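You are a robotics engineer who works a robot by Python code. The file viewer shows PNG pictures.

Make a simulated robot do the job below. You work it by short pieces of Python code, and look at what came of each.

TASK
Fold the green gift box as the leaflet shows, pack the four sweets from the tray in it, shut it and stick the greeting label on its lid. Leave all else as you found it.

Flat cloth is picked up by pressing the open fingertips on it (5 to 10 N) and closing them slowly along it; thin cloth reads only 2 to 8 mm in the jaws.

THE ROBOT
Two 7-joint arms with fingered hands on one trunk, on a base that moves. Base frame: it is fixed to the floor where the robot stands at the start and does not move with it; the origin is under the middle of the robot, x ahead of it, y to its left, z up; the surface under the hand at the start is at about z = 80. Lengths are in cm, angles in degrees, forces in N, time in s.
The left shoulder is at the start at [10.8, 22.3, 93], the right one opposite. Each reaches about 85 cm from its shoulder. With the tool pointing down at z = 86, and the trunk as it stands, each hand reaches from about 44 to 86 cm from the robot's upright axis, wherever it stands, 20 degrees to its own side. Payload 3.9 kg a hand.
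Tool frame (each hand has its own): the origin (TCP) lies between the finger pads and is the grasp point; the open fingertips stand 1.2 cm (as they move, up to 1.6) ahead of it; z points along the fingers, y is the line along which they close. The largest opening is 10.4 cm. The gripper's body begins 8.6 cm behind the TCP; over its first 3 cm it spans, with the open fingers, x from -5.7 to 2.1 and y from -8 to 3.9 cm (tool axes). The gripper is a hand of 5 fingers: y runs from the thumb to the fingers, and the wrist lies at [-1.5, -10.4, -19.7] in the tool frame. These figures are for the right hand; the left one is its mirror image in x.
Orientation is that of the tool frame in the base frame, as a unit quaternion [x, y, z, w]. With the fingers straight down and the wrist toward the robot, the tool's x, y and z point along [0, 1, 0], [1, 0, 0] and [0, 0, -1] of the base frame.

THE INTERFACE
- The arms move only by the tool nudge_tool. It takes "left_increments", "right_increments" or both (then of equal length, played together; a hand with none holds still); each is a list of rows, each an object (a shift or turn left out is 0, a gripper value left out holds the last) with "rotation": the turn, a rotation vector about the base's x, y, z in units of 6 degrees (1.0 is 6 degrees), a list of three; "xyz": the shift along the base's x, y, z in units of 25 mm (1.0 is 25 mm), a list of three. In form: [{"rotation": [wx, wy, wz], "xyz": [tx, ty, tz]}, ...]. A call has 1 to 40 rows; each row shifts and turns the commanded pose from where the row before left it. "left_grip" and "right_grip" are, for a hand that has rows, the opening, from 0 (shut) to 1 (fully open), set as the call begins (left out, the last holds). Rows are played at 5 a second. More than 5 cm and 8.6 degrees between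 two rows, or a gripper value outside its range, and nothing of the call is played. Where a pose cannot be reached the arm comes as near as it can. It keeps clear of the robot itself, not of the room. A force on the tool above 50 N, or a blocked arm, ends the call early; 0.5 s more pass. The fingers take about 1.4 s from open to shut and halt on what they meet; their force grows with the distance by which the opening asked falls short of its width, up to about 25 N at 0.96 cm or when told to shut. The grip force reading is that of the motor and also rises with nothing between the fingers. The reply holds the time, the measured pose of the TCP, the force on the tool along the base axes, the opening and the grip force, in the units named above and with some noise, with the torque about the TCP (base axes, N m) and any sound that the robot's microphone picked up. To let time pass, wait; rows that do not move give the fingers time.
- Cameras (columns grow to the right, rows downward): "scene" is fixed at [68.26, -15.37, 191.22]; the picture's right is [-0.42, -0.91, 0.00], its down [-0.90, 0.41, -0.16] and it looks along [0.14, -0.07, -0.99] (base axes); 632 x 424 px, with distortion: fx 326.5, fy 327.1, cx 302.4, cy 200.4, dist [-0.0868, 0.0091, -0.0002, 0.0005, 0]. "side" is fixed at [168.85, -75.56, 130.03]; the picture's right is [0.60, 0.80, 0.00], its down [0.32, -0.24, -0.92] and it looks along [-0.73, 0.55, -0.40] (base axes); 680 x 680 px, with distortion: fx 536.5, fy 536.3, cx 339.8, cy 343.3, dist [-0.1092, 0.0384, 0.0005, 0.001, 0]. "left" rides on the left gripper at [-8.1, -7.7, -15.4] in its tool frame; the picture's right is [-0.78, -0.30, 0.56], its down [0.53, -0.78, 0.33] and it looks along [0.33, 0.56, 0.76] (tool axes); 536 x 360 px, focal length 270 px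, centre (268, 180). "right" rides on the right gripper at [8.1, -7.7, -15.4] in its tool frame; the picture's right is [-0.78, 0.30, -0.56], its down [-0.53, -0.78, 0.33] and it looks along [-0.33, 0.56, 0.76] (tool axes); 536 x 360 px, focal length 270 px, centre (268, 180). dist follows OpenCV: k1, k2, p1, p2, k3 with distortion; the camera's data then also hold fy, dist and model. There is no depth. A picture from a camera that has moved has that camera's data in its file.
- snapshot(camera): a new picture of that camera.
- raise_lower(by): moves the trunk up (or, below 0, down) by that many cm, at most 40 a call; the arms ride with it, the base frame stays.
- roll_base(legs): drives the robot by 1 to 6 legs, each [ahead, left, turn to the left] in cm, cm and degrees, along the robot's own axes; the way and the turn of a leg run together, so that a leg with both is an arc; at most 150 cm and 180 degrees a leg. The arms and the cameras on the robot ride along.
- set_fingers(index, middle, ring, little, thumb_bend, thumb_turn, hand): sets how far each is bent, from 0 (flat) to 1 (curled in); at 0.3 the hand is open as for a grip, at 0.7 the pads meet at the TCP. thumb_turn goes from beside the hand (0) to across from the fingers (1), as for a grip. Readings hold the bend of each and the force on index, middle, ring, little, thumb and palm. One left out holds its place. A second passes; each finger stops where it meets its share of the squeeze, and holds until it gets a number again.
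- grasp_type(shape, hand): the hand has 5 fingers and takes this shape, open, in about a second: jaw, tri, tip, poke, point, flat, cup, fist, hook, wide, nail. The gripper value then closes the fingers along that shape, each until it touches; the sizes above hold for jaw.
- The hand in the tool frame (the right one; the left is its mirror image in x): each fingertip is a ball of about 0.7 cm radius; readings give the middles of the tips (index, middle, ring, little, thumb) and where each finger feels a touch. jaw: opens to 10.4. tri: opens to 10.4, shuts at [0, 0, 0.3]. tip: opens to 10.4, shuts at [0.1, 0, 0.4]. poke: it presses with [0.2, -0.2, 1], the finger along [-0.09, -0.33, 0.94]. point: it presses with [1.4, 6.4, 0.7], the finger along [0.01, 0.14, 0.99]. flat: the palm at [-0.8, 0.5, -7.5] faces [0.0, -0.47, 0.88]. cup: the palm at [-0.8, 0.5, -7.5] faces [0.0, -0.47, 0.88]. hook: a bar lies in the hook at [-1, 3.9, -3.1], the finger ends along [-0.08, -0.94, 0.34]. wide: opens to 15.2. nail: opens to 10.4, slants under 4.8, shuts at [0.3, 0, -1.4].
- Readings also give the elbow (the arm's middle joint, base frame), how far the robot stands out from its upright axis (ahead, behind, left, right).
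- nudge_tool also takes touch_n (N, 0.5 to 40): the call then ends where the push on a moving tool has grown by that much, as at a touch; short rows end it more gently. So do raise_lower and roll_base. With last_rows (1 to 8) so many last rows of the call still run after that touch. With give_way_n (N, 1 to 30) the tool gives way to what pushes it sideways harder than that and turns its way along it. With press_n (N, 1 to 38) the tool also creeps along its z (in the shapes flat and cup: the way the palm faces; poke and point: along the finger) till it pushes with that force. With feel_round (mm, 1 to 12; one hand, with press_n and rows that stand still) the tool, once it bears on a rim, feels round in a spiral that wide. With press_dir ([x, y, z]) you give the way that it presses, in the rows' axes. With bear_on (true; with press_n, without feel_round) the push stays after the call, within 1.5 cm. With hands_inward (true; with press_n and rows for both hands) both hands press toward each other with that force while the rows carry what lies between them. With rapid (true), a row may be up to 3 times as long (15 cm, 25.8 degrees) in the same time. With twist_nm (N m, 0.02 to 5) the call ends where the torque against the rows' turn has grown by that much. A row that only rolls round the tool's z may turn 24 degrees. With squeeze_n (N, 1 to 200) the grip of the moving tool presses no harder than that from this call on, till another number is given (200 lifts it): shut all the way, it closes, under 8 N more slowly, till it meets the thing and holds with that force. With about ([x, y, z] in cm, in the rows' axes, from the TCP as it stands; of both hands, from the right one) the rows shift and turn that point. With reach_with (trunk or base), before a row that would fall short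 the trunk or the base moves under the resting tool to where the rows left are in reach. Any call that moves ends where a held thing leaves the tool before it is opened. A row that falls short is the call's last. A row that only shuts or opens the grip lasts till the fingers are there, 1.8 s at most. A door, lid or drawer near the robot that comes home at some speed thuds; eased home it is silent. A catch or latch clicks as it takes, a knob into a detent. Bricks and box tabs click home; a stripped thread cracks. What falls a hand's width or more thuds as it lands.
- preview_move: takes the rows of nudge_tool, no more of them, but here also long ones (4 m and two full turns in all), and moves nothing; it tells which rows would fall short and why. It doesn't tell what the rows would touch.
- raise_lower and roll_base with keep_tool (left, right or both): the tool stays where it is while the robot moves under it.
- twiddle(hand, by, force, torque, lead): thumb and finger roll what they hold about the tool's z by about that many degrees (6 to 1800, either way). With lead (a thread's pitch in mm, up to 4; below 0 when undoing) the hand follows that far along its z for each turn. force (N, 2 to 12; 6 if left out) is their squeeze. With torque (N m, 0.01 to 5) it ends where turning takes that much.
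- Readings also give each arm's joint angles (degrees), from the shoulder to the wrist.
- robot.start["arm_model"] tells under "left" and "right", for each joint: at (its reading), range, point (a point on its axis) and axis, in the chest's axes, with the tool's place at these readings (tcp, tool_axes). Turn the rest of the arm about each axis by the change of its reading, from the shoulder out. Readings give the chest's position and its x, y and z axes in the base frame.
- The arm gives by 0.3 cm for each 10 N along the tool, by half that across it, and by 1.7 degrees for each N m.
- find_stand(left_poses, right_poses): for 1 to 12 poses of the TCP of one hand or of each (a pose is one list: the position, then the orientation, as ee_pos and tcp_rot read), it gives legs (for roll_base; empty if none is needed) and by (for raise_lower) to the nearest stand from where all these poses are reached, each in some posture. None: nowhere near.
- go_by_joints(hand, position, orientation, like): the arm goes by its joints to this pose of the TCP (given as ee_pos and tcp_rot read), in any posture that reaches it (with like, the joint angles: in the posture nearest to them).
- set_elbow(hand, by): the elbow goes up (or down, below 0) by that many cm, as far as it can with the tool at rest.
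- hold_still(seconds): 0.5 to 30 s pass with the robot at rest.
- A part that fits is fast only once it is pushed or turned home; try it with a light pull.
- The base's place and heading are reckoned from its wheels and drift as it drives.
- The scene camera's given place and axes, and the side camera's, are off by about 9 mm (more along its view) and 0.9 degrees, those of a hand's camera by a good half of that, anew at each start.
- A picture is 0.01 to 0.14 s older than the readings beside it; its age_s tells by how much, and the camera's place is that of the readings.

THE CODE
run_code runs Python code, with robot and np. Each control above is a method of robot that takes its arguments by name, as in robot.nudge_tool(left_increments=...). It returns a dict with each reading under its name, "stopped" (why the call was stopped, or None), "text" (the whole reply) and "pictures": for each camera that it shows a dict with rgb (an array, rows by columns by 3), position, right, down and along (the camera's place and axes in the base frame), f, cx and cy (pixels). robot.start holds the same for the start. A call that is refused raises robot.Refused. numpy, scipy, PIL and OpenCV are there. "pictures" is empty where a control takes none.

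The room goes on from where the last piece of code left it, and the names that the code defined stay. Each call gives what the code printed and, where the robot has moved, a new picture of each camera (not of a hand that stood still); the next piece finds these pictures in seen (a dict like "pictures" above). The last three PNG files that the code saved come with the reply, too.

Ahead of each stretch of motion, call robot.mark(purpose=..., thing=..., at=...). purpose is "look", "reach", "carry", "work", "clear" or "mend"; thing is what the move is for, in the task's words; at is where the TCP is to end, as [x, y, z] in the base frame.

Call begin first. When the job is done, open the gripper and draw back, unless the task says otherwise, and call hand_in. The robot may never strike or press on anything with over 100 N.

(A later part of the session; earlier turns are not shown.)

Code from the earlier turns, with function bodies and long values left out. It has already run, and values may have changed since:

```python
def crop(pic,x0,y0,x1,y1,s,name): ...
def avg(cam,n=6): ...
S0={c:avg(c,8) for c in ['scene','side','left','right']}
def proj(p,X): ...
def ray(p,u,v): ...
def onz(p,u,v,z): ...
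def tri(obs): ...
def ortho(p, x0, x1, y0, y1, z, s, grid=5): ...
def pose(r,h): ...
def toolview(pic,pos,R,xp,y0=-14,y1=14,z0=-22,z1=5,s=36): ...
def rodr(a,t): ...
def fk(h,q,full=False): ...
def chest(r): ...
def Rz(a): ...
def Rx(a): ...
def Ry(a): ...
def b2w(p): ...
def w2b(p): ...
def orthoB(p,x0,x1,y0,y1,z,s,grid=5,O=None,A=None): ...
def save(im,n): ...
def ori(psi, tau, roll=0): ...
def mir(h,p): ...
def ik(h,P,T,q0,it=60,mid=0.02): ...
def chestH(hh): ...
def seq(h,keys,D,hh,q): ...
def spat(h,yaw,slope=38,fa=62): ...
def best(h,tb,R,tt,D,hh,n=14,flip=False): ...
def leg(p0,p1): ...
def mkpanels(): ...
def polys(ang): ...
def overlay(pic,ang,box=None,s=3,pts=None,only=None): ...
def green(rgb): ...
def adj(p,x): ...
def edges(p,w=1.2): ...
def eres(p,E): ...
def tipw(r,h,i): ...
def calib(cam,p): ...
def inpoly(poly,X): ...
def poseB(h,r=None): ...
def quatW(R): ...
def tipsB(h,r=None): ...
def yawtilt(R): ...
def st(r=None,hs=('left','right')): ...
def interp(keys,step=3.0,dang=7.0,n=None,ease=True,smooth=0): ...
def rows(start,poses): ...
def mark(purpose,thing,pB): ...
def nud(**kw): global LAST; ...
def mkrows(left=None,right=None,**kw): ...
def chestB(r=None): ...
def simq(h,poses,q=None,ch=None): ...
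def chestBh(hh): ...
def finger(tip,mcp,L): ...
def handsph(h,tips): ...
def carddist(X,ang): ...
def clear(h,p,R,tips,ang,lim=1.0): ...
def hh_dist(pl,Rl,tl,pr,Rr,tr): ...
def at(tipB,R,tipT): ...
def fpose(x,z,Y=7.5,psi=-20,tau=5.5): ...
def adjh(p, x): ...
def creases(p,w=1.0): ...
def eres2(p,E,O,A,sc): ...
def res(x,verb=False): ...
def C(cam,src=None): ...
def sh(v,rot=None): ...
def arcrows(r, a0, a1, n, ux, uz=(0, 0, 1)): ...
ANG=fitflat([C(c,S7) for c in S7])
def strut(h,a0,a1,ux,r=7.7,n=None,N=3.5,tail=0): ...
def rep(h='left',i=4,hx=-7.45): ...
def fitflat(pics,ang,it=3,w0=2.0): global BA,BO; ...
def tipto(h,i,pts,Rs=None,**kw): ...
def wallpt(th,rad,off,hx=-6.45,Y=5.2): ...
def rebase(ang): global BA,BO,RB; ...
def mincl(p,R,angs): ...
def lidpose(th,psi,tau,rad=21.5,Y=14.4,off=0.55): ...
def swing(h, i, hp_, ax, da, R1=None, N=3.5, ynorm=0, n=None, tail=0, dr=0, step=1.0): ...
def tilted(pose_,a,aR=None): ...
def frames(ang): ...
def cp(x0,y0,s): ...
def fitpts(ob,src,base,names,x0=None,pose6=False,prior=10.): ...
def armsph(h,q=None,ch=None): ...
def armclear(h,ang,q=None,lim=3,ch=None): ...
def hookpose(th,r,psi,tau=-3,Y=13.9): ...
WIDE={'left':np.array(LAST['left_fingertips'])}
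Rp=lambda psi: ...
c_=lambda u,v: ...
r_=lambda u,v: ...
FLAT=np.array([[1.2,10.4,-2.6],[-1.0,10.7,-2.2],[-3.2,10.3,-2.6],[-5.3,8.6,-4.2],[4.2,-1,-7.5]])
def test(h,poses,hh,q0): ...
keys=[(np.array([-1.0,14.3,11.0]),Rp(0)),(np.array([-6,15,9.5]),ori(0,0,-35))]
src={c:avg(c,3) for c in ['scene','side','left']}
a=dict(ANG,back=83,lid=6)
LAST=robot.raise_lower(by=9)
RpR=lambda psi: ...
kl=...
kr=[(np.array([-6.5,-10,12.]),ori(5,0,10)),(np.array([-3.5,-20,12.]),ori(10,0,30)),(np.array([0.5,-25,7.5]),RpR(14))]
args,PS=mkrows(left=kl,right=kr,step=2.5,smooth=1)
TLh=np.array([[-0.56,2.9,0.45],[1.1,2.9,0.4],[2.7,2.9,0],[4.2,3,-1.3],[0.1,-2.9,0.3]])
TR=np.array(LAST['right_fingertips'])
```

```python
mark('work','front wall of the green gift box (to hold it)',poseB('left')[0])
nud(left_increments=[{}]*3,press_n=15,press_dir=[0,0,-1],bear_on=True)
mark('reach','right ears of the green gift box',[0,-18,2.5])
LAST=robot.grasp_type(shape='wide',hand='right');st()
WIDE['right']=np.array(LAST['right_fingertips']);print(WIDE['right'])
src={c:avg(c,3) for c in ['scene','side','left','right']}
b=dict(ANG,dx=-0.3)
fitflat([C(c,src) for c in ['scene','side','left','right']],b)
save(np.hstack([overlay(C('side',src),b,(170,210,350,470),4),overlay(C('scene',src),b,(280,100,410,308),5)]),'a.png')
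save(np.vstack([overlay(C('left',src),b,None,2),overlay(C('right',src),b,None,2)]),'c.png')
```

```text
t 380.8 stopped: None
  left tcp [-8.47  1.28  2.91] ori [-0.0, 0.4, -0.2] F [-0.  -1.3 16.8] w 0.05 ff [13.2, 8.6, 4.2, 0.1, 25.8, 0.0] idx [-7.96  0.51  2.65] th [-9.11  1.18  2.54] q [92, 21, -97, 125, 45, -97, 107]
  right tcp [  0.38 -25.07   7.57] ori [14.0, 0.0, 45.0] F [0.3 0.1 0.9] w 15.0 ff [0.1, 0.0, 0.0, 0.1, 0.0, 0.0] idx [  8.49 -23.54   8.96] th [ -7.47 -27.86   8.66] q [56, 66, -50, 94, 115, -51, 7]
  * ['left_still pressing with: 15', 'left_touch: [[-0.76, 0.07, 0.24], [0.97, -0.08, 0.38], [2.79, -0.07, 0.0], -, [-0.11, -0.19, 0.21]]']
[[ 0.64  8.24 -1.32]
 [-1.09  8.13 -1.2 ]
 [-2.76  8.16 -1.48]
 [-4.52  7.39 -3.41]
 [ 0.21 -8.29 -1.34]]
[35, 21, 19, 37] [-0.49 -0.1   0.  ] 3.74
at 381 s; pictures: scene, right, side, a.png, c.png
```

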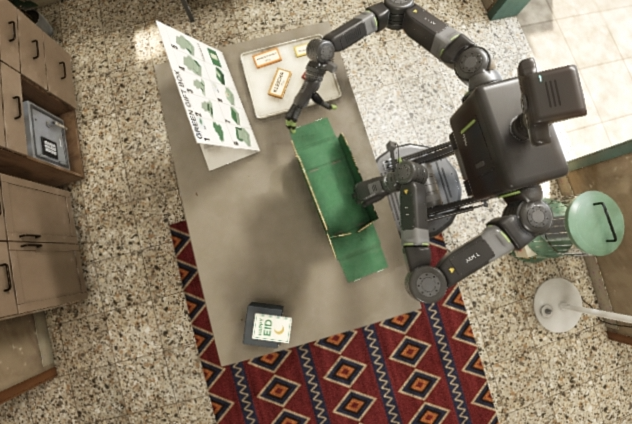

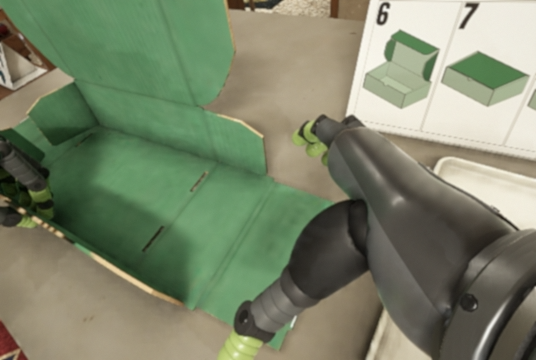

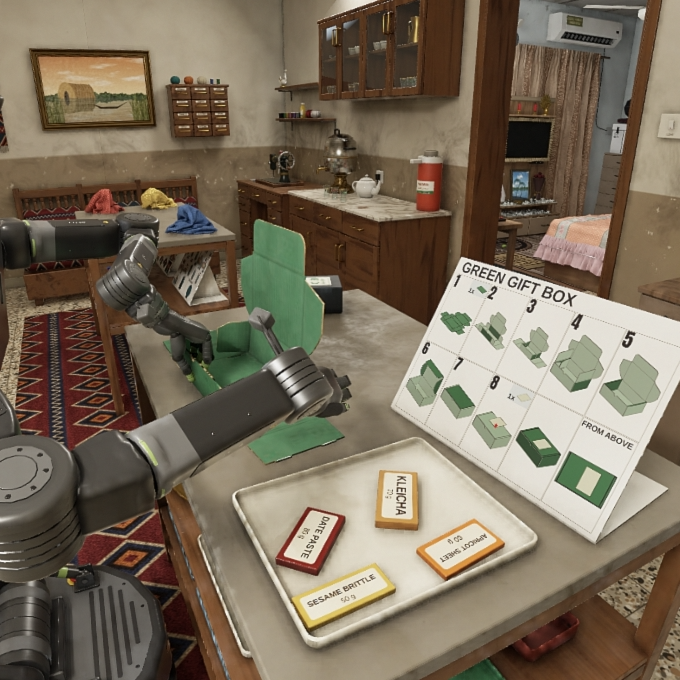

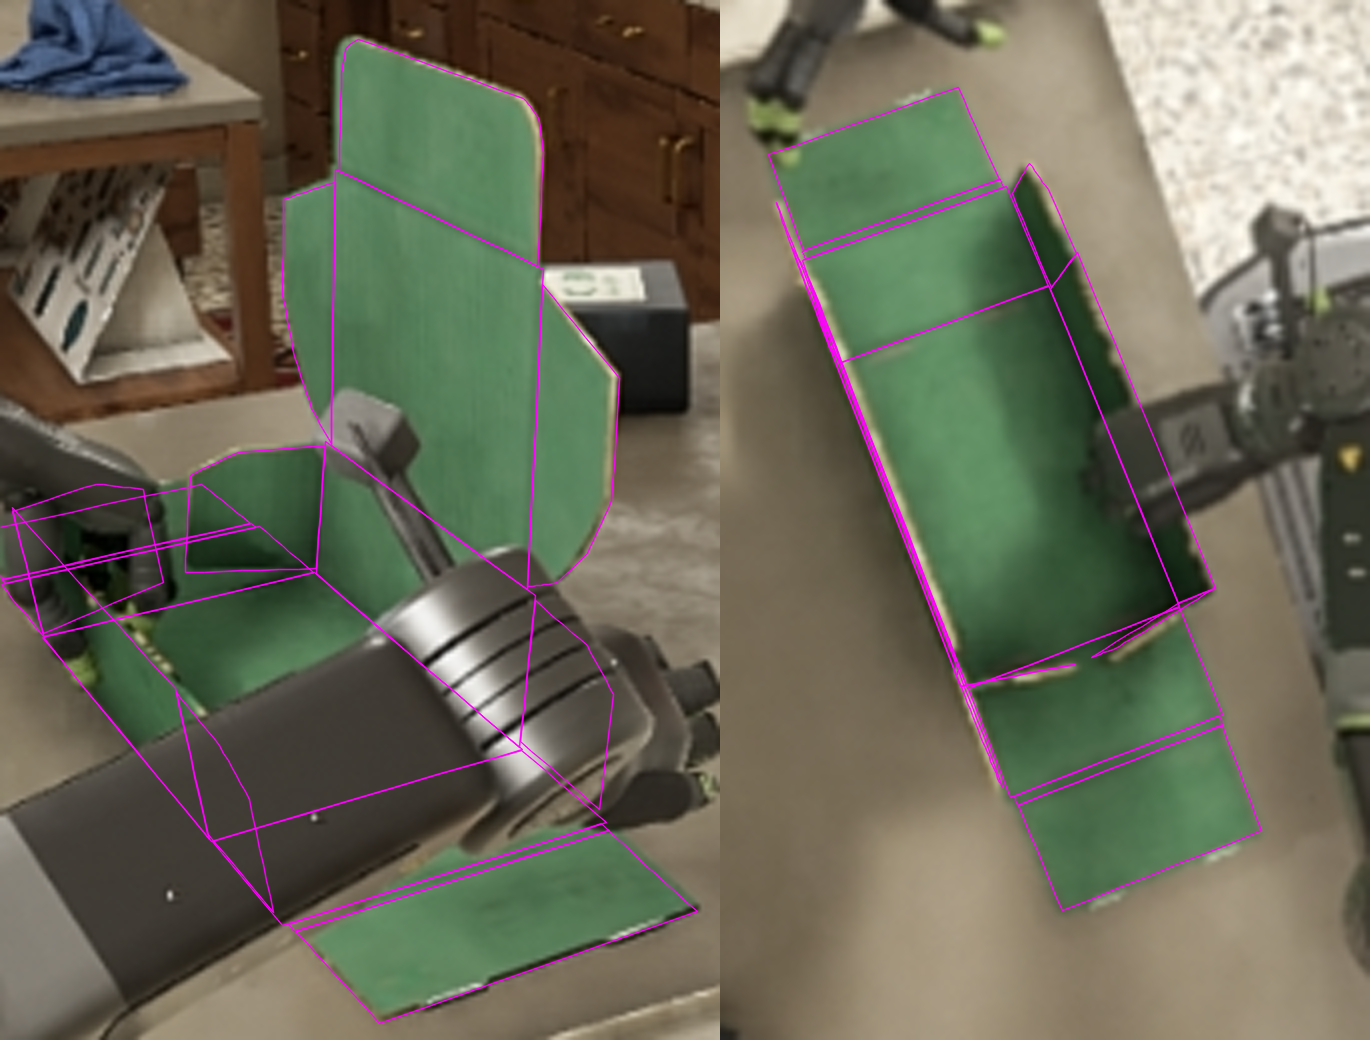

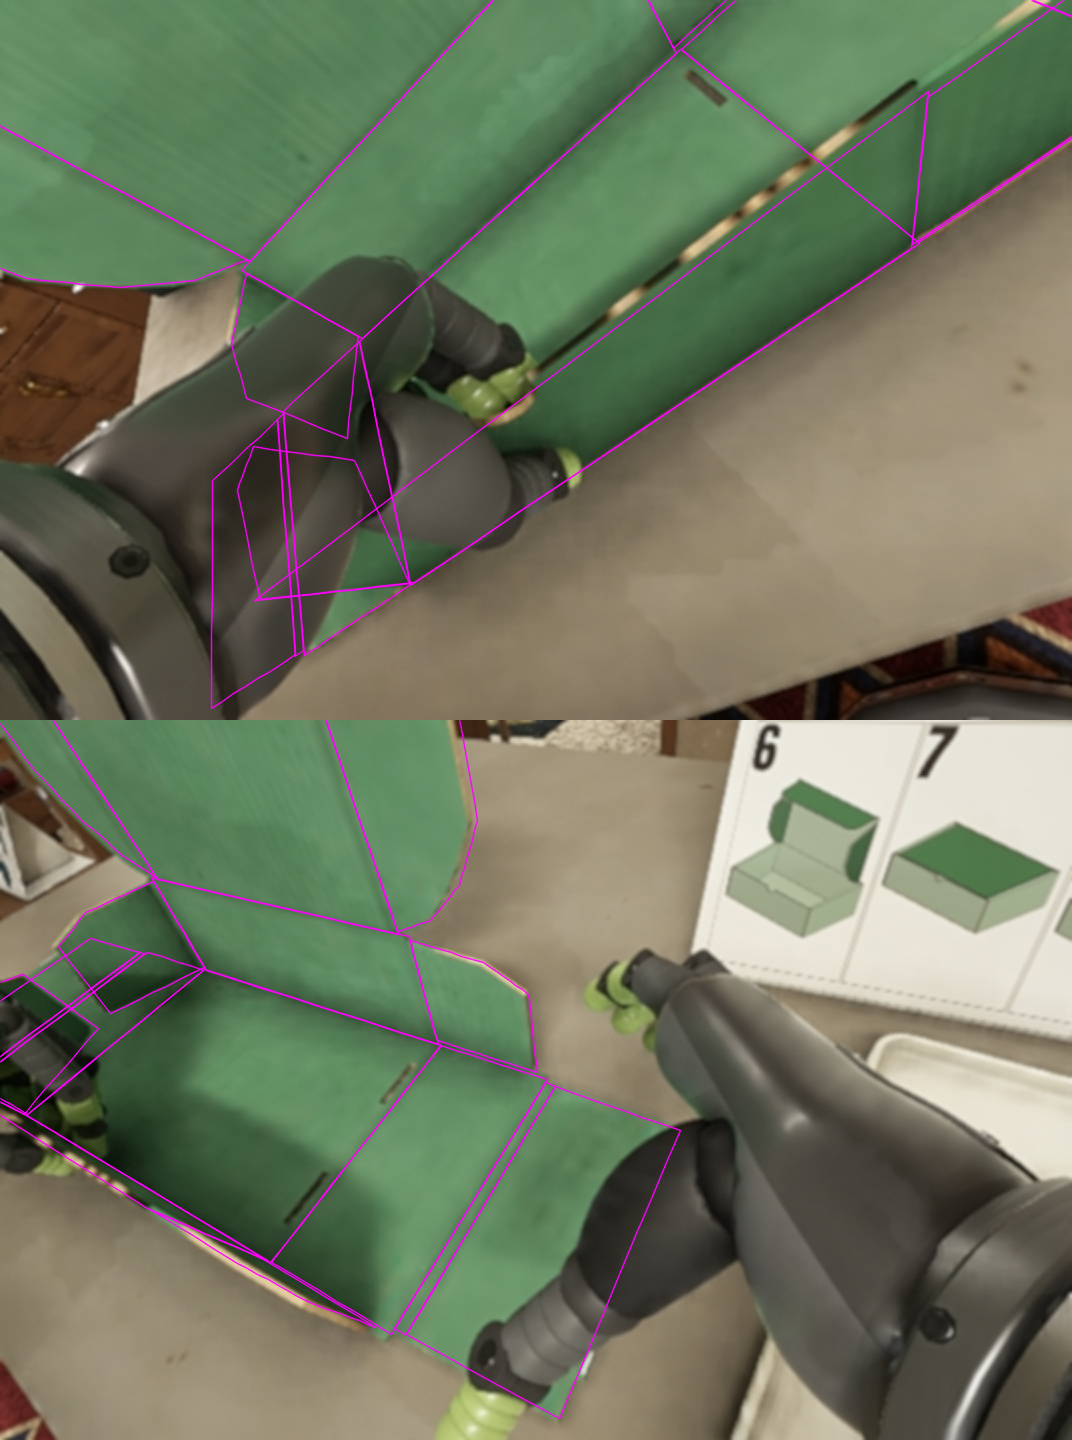

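```python
ANG.update(dx=b['dx'],dy=b['dy'],yaw=b['yaw']);rebase(ANG);ANG.update(front=85,ebL=80,efL=78)
tr=WIDE['right'][0]
keys=[at([10.0,-21.3,4.6],RpR(15),tr),at([9.9,-19.3,3.6],RpR(15),tr),at([9.7,-17.8,3.5],RpR(15),tr),at([7.2,-17.9,3.5],RpR(14),tr),at([5.0,-17.2,3.5],RpR(10),tr),at([4.8,-17.0,3.5],RpR(3),tr)]
args,PS=mkrows(right=keys,step=1.7,dang=5)
for (p,R),q in zip(PS['right'],simq('right',PS['right'])):
    T=p+WIDE['right']@R.T
    print(np.round(T[0],1),np.round(T[4],1),q,[c for c in clear('right',p,R,WIDE['right'],ANG,0.6) if 'ebR' not in c])
mark('work','right ears of the green gift box',keys[-1][0])
nud(**args);st()
src={c:avg(c,1) for c in ['scene','right']}
save(overlay(C('right',src),dict(ANG,ebR=35),None,2),'c.png')
```

```text
[  7.8 -23.6   8.3] [ -8.3 -27.    8. ] ([56, 64, -48, 93, 114, -53, 7], 0.0, 0) []
[  8.6 -22.8   7. ] [ -7.5 -26.6   6.7] ([55, 60, -47, 90, 112, -55, 5], 0.0, 0) []
[  9.4 -21.9   5.6] [ -6.6 -26.2   5.3] ([54, 57, -46, 87, 111, -56, 3], 0.0, 0) []
[ 10.  -21.    4.4] [ -5.9 -25.5   4.1] ([53, 54, -45, 85, 110, -57, 1], 0.0, 0) []
[  9.9 -19.5   3.7] [ -6.  -24.    3.4] ([52, 53, -45, 86, 107, -56, 3], 0.0, 0) []
[  9.7 -17.8   3.5] [ -6.2 -22.4   3.2] ([51, 52, -45, 88, 105, -55, 6], 0.0, 0) ['ring3/table 0.5']
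[  8.1 -17.9   3.5] [ -7.9 -22.3   3.2] ([48, 55, -43, 93, 104, -53, 8], 0.0, 0) ['ring3/table 0.5']
[  6.5 -17.7   3.5] [ -9.5 -21.6   3.2] ([45, 57, -42, 98, 102, -50, 12], 0.0, 0) ['ring3/sideR 0.3', 'ring3/spR 0.2', 'lit3/inR 0.4', 'ring3/inR 0.3', 'ring3/table 0.5']
[  5.1 -17.2   3.5] [-11.1 -20.5   3.2] ([42, 60, -42, 104, 98, -45, 18], 0.0, 0) ['ring3/sideR 0.2', 'ring3/spR 0.2', 'lit3/inR 0.4', 'ring3/inR 0.5', 'ring3/table 0.5']
[  4.9 -17.1   3.5] [-11.5 -19.    3.2] ([41, 62, -43, 109, 91, -41, 29], 0.0, 0) ['ring3/sideR 0.2', 'ring3/spR 0.3', 'lit3/inR 0.4', 'ring3/inR 0.6', 'ring3/table 0.5']
[  4.8 -17.    3.5] [-11.7 -18.2   3.2] ([40, 62, -44, 111, 86, -39, 35], 0.0, 0) ['th1/efR 0.4', 'th2/efR 0.3', 'ring3/sideR 0.2', 'ring3/spR 0.3', 'lit3/inR 0.4', 'ring3/table 0.5']
t 383.4 stopped: None
  left tcp [-7.87  1.88  2.91] ori [-3.8, 0.4, -0.2] F [ 0.2 -1.9 14.8] w 0.0 ff [13.8, 8.4, 3.8, 0.0, 25.7, 0.1] idx [-7.43  1.19  2.64] th [-8.58  1.8   2.66] q [92, 21, -97, 125, 45, -97, 107]
  right tcp [ -3.51 -17.17   2.08] ori [3.0, -0.2, 45.3] F [ 0.5 -0.5  0.8] w 15.19 ff [1.0, 0.1, 0.1, 0.0, 0.0, 0.1] idx [  4.78 -17.36   3.55] th [-11.69 -18.69   3.13] q [51, 66, -59, 111, 90, -31, 34]
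  * ['left_still pressing with: 15', 'left_touch: [[-0.75, 0.11, 0.3], [0.86, -0.05, 0.31], [2.55, -0.09, -0.08], -, [-0.16, -0.16, 0.17]]', 'right_touch: [[0.85, 7.8, -1.17], -, -, -, -]', "right joints allow a turn about the tool's z of: [150.0, 0.0]"]
at 383 s; pictures: scene, right, side, c.png
```

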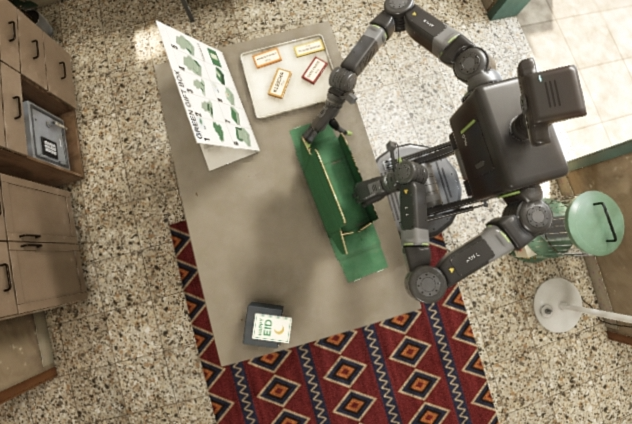

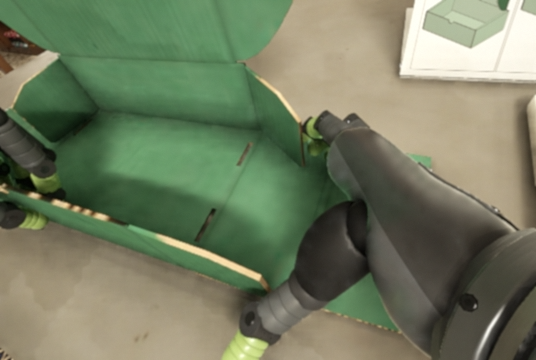

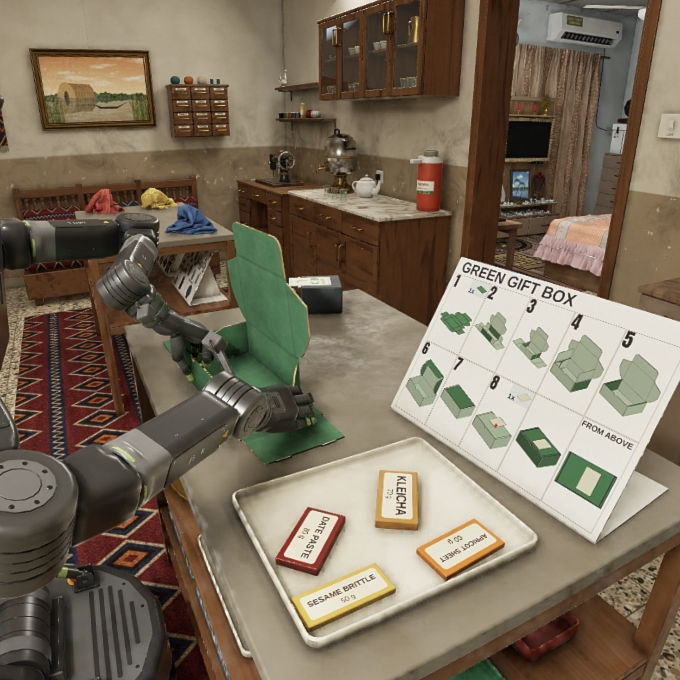

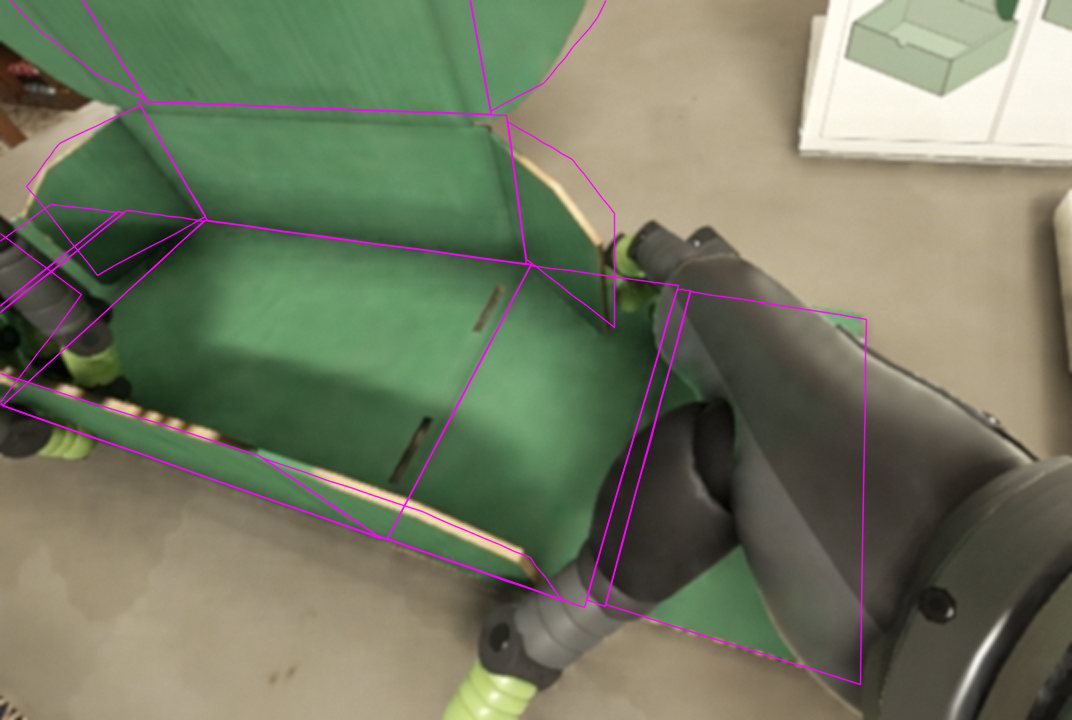

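```python
p,R=poseB('right')
keys=[(np.array([-2.6,-17.2,2.5]),RpR(2)),(np.array([-1.4,-17.0,2.9]),RpR(1)),(np.array([-0.4,-16.8,3.1]),RpR(0))]
mark('work','right ears of the green gift box',[0,-12.9,3.5])
nud(right_increments=rows((p,R),keys),right_grip=0.66);st(hs=['right']);print(tipsB('right').round(1))
ff=LAST['right_finger forces']
if max(ff)<4:
    keys=[(np.array([-0.1,-16.5,3.2]),RpR(0)),(np.array([0,-16.0,3.4]),RpR(0)),(np.array([0,-15.3,3.5]),RpR(0)),(np.array([0,-14.5,3.5]),RpR(0)),(np.array([0,-13.6,3.5]),RpR(0)),(np.array([0,-12.8,3.5]),RpR(0))]
    nud(right_increments=rows(poseB('right'),keys),right_grip=0.3);st(hs=['right']);print(tipsB('right').round(1))
src={c:avg(c,1) for c in ['scene','right']}
save(overlay(C('right',src),dict(ANG,ebR=95,efR=95,back=85),None,2),'c.png')
```

```text
t 384.8 stopped: None
  right tcp [ -0.45 -16.66   2.96] ori [0.1, 0.7, 45.1] F [-0.1 -0.5  0.9] w 12.81 ff [1.0, 0.0, 0.0, 0.0, 1.2, 0.0] idx [  5.62 -16.57   3.64] th [ -4.97 -16.38   2.73] q [54, 62, -59, 108, 83, -33, 43]
  * ['left_still pressing with: 15', 'left_touch: [[-0.82, 0.08, 0.31], [0.91, 0.05, 0.44], [2.59, -0.1, 0.01], -, [-0.03, -0.18, 0.3]]', 'right_touch: [[0.84, 5.59, 0.0], -, -, -, [0.4, -3.97, 0.61]]', "right joints allow a turn about the tool's z of: [180.0, -10.0]"]
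[[  5.6 -16.6   3.6]
 [  5.6 -17.5   2.3]
 [  6.5 -19.    1.5]
 [  6.1 -21.6   1.8]
 [ -5.  -16.4   2.7]]
t 386.9 stopped: None
  right tcp [  0.04 -12.75   3.68] ori [-0.0, -0.0, 44.7] F [-0.2 -1.3 -0.7] w 3.59 ff [0.9, 0.0, 0.1, 0.1, 0.9, 0.0] idx [  2.43 -12.19   3.77] th [ -1.92 -12.56   3.54] q [56, 57, -59, 110, 72, -36, 54]
  * ['left_still pressing with: 15', 'left_touch: [[-0.68, 0.06, 0.31], [1.16, -0.03, 0.32], [2.57, -0.12, 0.0], -, [0.02, -0.16, 0.14]]', 'right_touch: [[0.9, 2.55, 1.17], -, -, -, [0.36, -2.08, 1.11]]', "right joints allow a turn about the tool's z of: [150.0, -10.0]"]
[[  2.4 -12.2   3.8]
 [  2.7 -13.4   2.7]
 [  3.1 -14.7   1.8]
 [  3.1 -16.5   1.6]
 [ -1.9 -12.6   3.5]]
at 387 s; pictures: scene, right, side, c.png
```

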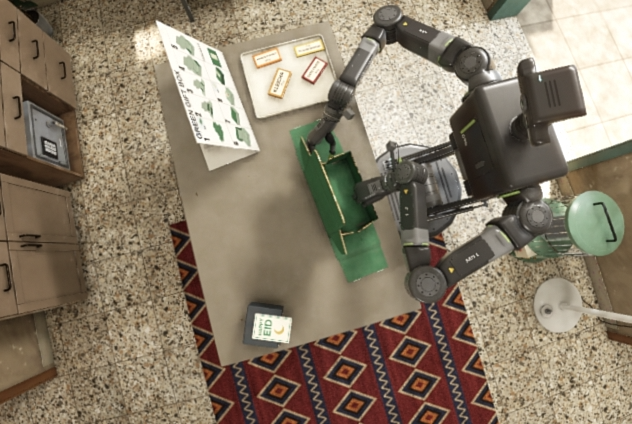

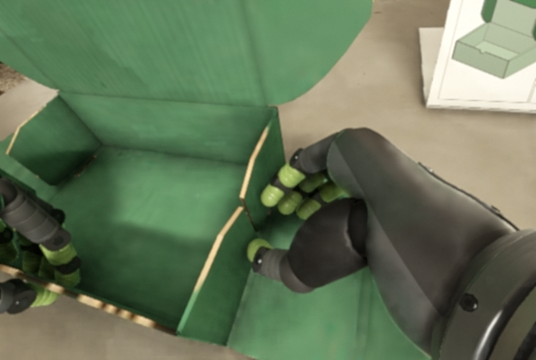

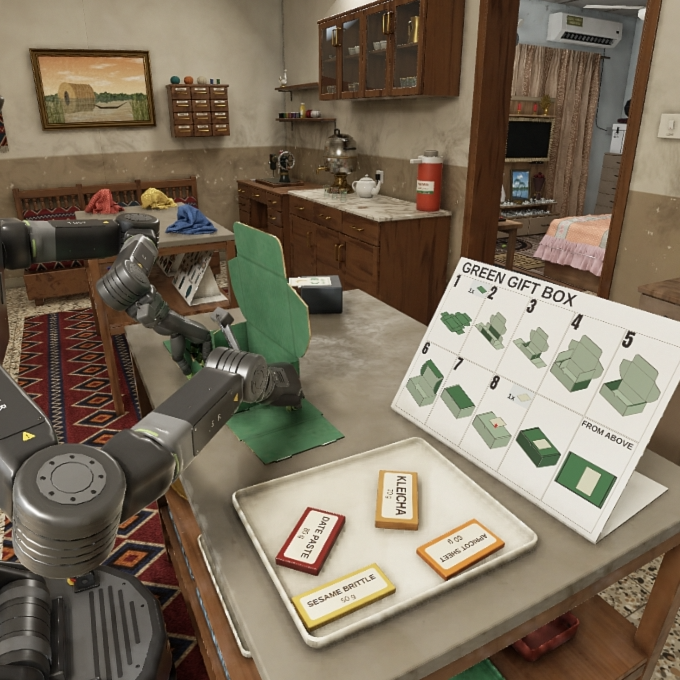

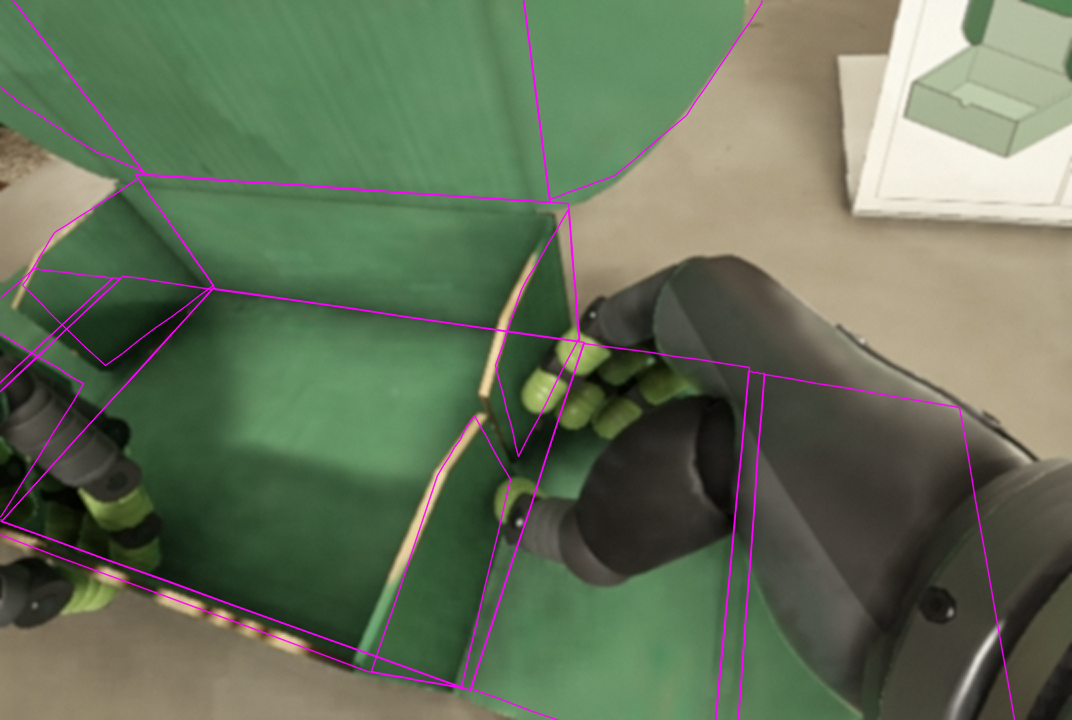

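```python
p,R=poseB('right')
mark('work','right ears of the green gift box',p+[-0.3,2.7,0])
nud(right_increments=rows((p,R),[(p+[-0.15,1.35,-0.1],R),(p+[-0.3,2.7,-0.1],R)]));st(hs=['right'])
pic=avg('right',1)
save(overlay(C('right',{'right':pic}),dict(ANG,ebR=120,efR=120,back=85),None,2),'c.png')
s0=C('scene',S0 if 'scene' in S0 else {'scene':S0}) if isinstance(S0,dict) else None
sc=C('scene',src)
tray=np.array([w2b(onz(sc,*uv,82.0)) for uv in [(257,118),(344,100),(326,36),(241,50)]]);print(np.round(tray,1))
print('table edge',np.round([w2b(onz(sc,*uv,80.0)) for uv in [(331,24),(421,311)]],1))
ANG.update(ebR=83,efR=83)
for psi in [55,70,85]:
    ks=[(np.array([-0.3,-15,4.5]),RpR(0)),(np.array([-3,-22,8]),ori(psi*0.4,2,28)),at([-3.5,-29,7],ori(psi,5),FLAT[1]),at([-3.5,-24.5,1.5],ori(psi,5),FLAT[1])]
    args,PS=mkrows(right=ks,smooth=1)
    qs=simq('right',PS['right']);print(psi,len(qs),qs[-4],qs[-1],armclear('right',ANG,qs[-1][0],lim=9),np.round(armsph('right',qs[-1][0])[2][3]))
```

```text
t 387.8 stopped: None
  right tcp [ -0.42 -10.     3.57] ori [-0.0, -0.0, 44.7] F [ 0.6 -0.3 -0.1] w 4.45 ff [0.6, 0.0, 0.0, 0.1, 1.1, 0.0] idx [ 2.38 -9.25  3.65] th [-3.23 -9.9   3.39] q [56, 54, -61, 113, 65, -38, 61]
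  * ['left_still pressing with: 15', 'left_touch: [[-0.74, 0.03, 0.32], [1.15, -0.04, 0.3], [2.63, -0.13, -0.05], -, [0.05, -0.2, 0.2]]', 'right_touch: [[0.99, 3.06, 1.25], -, -, -, [0.36, -3.13, 1.05]]', "right joints allow a turn about the tool's z of: [140.0, -10.0]"]
[[ 16.4 -35.7   2. ]
 [-14.9 -31.2   2. ]
 [-18.4 -57.5   2. ]
 [ 13.2 -63.2   2. ]]
table edge [[-22.8 -63.    0. ]
 [-12.1  46.    0. ]]
55 15 ([48, 82, -46, 101, 117, -59, -55], 0.0, 0) ([41, 79, -47, 105, 111, -51, -53], 0.0, 0) [] [-45. -50.  22.]
70 17 ([52, 71, -41, 87, 115, -78, -69], 0.0, 0) ([45, 68, -42, 91, 112, -71, -69], 0.0, 0) [] [-41. -48.  18.]
85 19 ([64, 60, -48, 71, 113, -94, -84], 0.0, 0) ([58, 59, -50, 75, 112, -85, -84], 0.0, 0) [] [-35. -46.  17.]
at 388 s; pictures: scene, right, side, c.png
```

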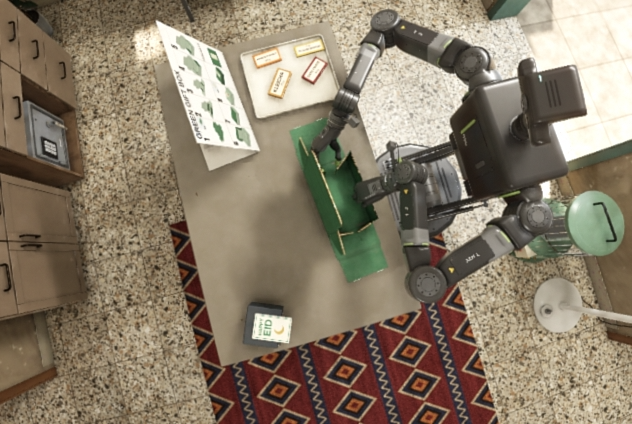

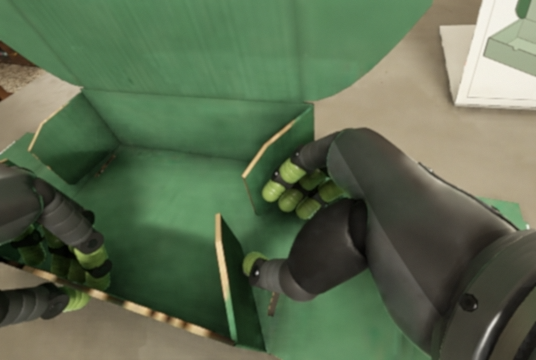

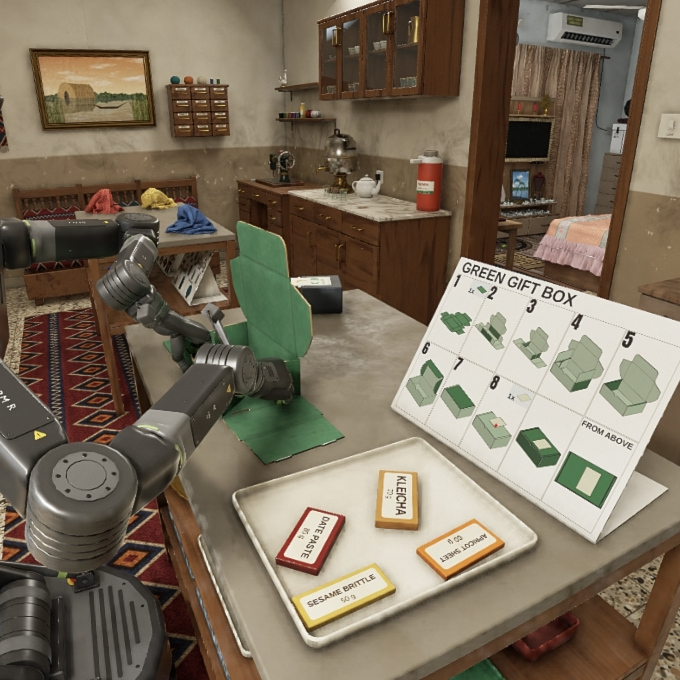

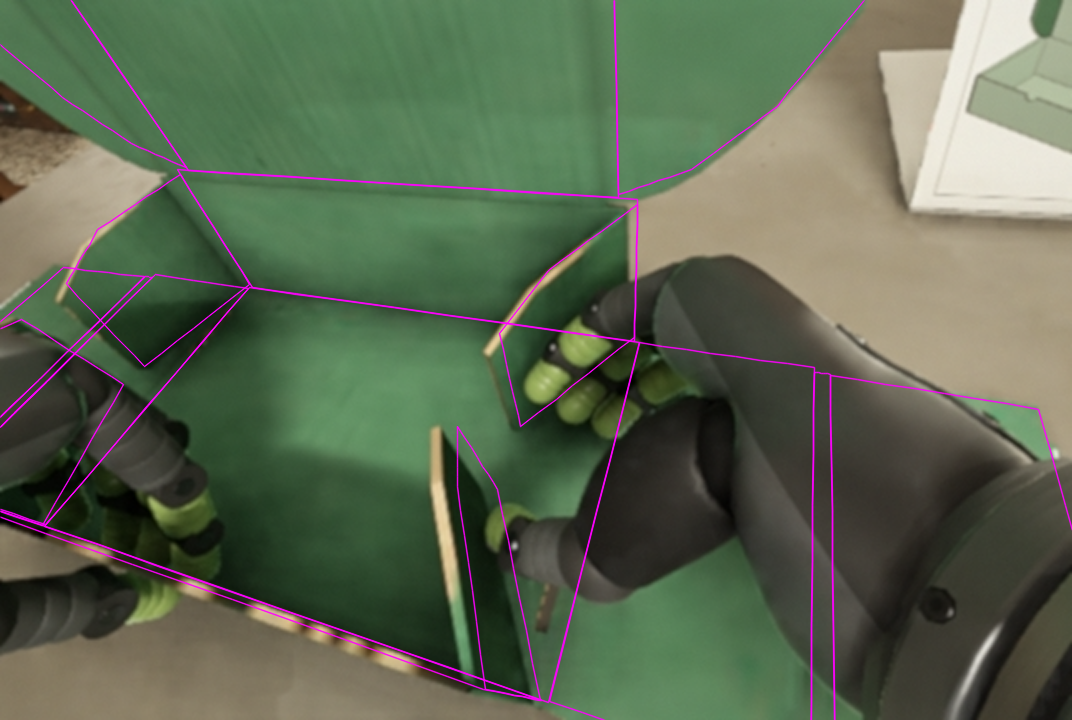

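```python
p,R=poseB('right')
mark('clear','right ears of the green gift box',[-0.5,-15.5,4.8])
nud(right_increments=rows((p,R),[(p+[0,-1.3,0],R),(p+[0,-3.3,0.3],R),(p+[0,-5.5,1.2],R)]));st(hs=['right'])
pic=avg('right',1)
ks=[(np.array([-2,-21,8.5]),ori(15,1,33)),(np.array([-6,-30,9.5]),ori(40,3,13)),at([-6.0,-30,8],ori(60,5),FLAT[1])]
pl,Rl=poseB('left');piv=np.array([0,12.05,0.]);PL0=(pl.copy(),Rl.copy())
def tiltpose(a,extra=0): 
    T=Rx(-a);return (piv+T@(PL0[0]-piv)+[0,0,extra],T@PL0[1])
args,PS=mkrows(right=ks,smooth=1,step=2.6)
n=len(PS['right']);fr=np.clip((np.arange(1,n+1)-(n-7))/6,0,1)
args['left_increments']=rows(PL0,[tiltpose(6.5*f,0.7*min(1,3*f)) for f in fr])
print(n,simq('right',PS['right'])[-1])
mark('reach','right side wall of the green gift box',ks[-1][0])
nud(**args);st()
LAST=robot.set_fingers(hand='right',index=0.02,middle=0.02,ring=0.02,little=0.02,thumb_bend=0.3,thumb_turn=0.1);st(hs=['right'])
FLT={'right':np.array(LAST['right_fingertips'])};print(FLT,tipsB('right').round(1))
src={c:avg(c,2) for c in ['scene','side','left','right']}
a=dict(ANG,pose=np.r_[piv-Rx(-6.5)@piv,-6.5,0,0],sideL=6)
save(np.hstack([overlay(C('side',src),a,(170,210,370,480),4),overlay(C('scene',src),a,(280,90,410,306),5)]),'a.png')
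save(np.vstack([overlay(C('right',{'right':pic}),ANG,None,2),overlay(C('right',src),a,None,2)]),'c.png')
```

```text
t 389.1 stopped: stopped in row 3 (right hand): the held thing left the tool; the commanded pose is now the measured one
  right tcp [ -0.4  -14.71   4.54] ori [0.1, -0.1, 44.7] F [ 0.3 -0.4  0.4] w 4.55 ff [0.0, 0.0, 0.0, 0.0, 0.0, 0.0] idx [  2.52 -14.02   4.73] th [ -3.47 -14.59   4.23] q [56, 61, -59, 111, 78, -36, 49]
  * ['left_still pressing with: 15', 'left_touch: [[-0.67, 0.13, 0.29], [1.19, -0.02, 0.37], [2.56, -0.09, -0.04], -, [0.01, -0.23, 0.21]]', "right joints allow a turn about the tool's z of: [150.0, -10.0]", 'stopped in row 3 (right hand): the held thing left the tool; the commanded pose is now the measured one']
13 ([46, 86, -44, 98, 124, -65, -66], 0.0, 0)
t 392.1 stopped: None
  left tcp [-8.02  2.71  4.1 ] ori [-3.8, 0.6, -6.2] F [-0.3 -0.3 -0.2] w 0.0 ff [13.5, 6.4, 3.4, 0.0, 23.4, 0.0] idx [-7.5   2.02  3.89] th [-8.74  2.81  3.91] q [91, 27, -94, 130, 43, -94, 108]
  right tcp [-12.06 -38.61   4.83] ori [60.2, 5.2, 0.1] F [ 0.8 -0.   0.2] w 4.55 ff [0.1, 0.0, 0.1, 0.0, 0.1, 0.1] idx [-11.13 -35.75   4.76] th [-13.45 -41.3    4.24] q [50, 86, -48, 99, 125, -63, -67]
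  * ['left_touch: [[-0.7, 0.17, 0.32], [1.07, 0.05, 0.44], [2.59, -0.21, 0.03], -, [0.02, -0.18, 0.2]]', "left joints allow a turn about the tool's z of: [70.0, -70.0]", "right joints allow a turn about the tool's z of: [200.0, -130.0]"]
t 393.4 stopped: None
  right tcp [-12.02 -38.56   4.83] ori [60.1, 5.1, 0.2] F [0.6 1.2 0.3] w 12.67 ff [0.0, 0.0, 0.1, 0.1, 0.1, 0.0] idx [ -9.08 -31.51   6.28] th [-18.95 -41.56   4.89] q [50, 86, -48, 99, 124, -64, -67]
  * ['left_mean force: [0.18, -0.21, -0.19]', 'left_touch: [[-0.68, 0.16, 0.27], [1.16, -0.02, 0.32], [2.75, -0.24, -0.1], -, [0.11, -0.22, 0.23]]', 'right_mean force: [-0.07, -0.35, -0.07]']
{'right': array([[ 0.97,  7.68, -0.76],
       [-1.11,  8.17, -0.47],
       [-3.1 ,  8.08, -1.1 ],
       [-4.98,  6.84, -2.76],
       [ 4.51, -6.02, -0.59]])} [[ -9.1 -31.5   6.3]
 [ -7.  -32.1   6. ]
 [ -5.4 -33.2   6.6]
 [ -4.4 -35.4   8.2]
 [-18.9 -41.6   4.9]]
at 393 s; pictures: scene, right, left, side, a.png, c.png
```

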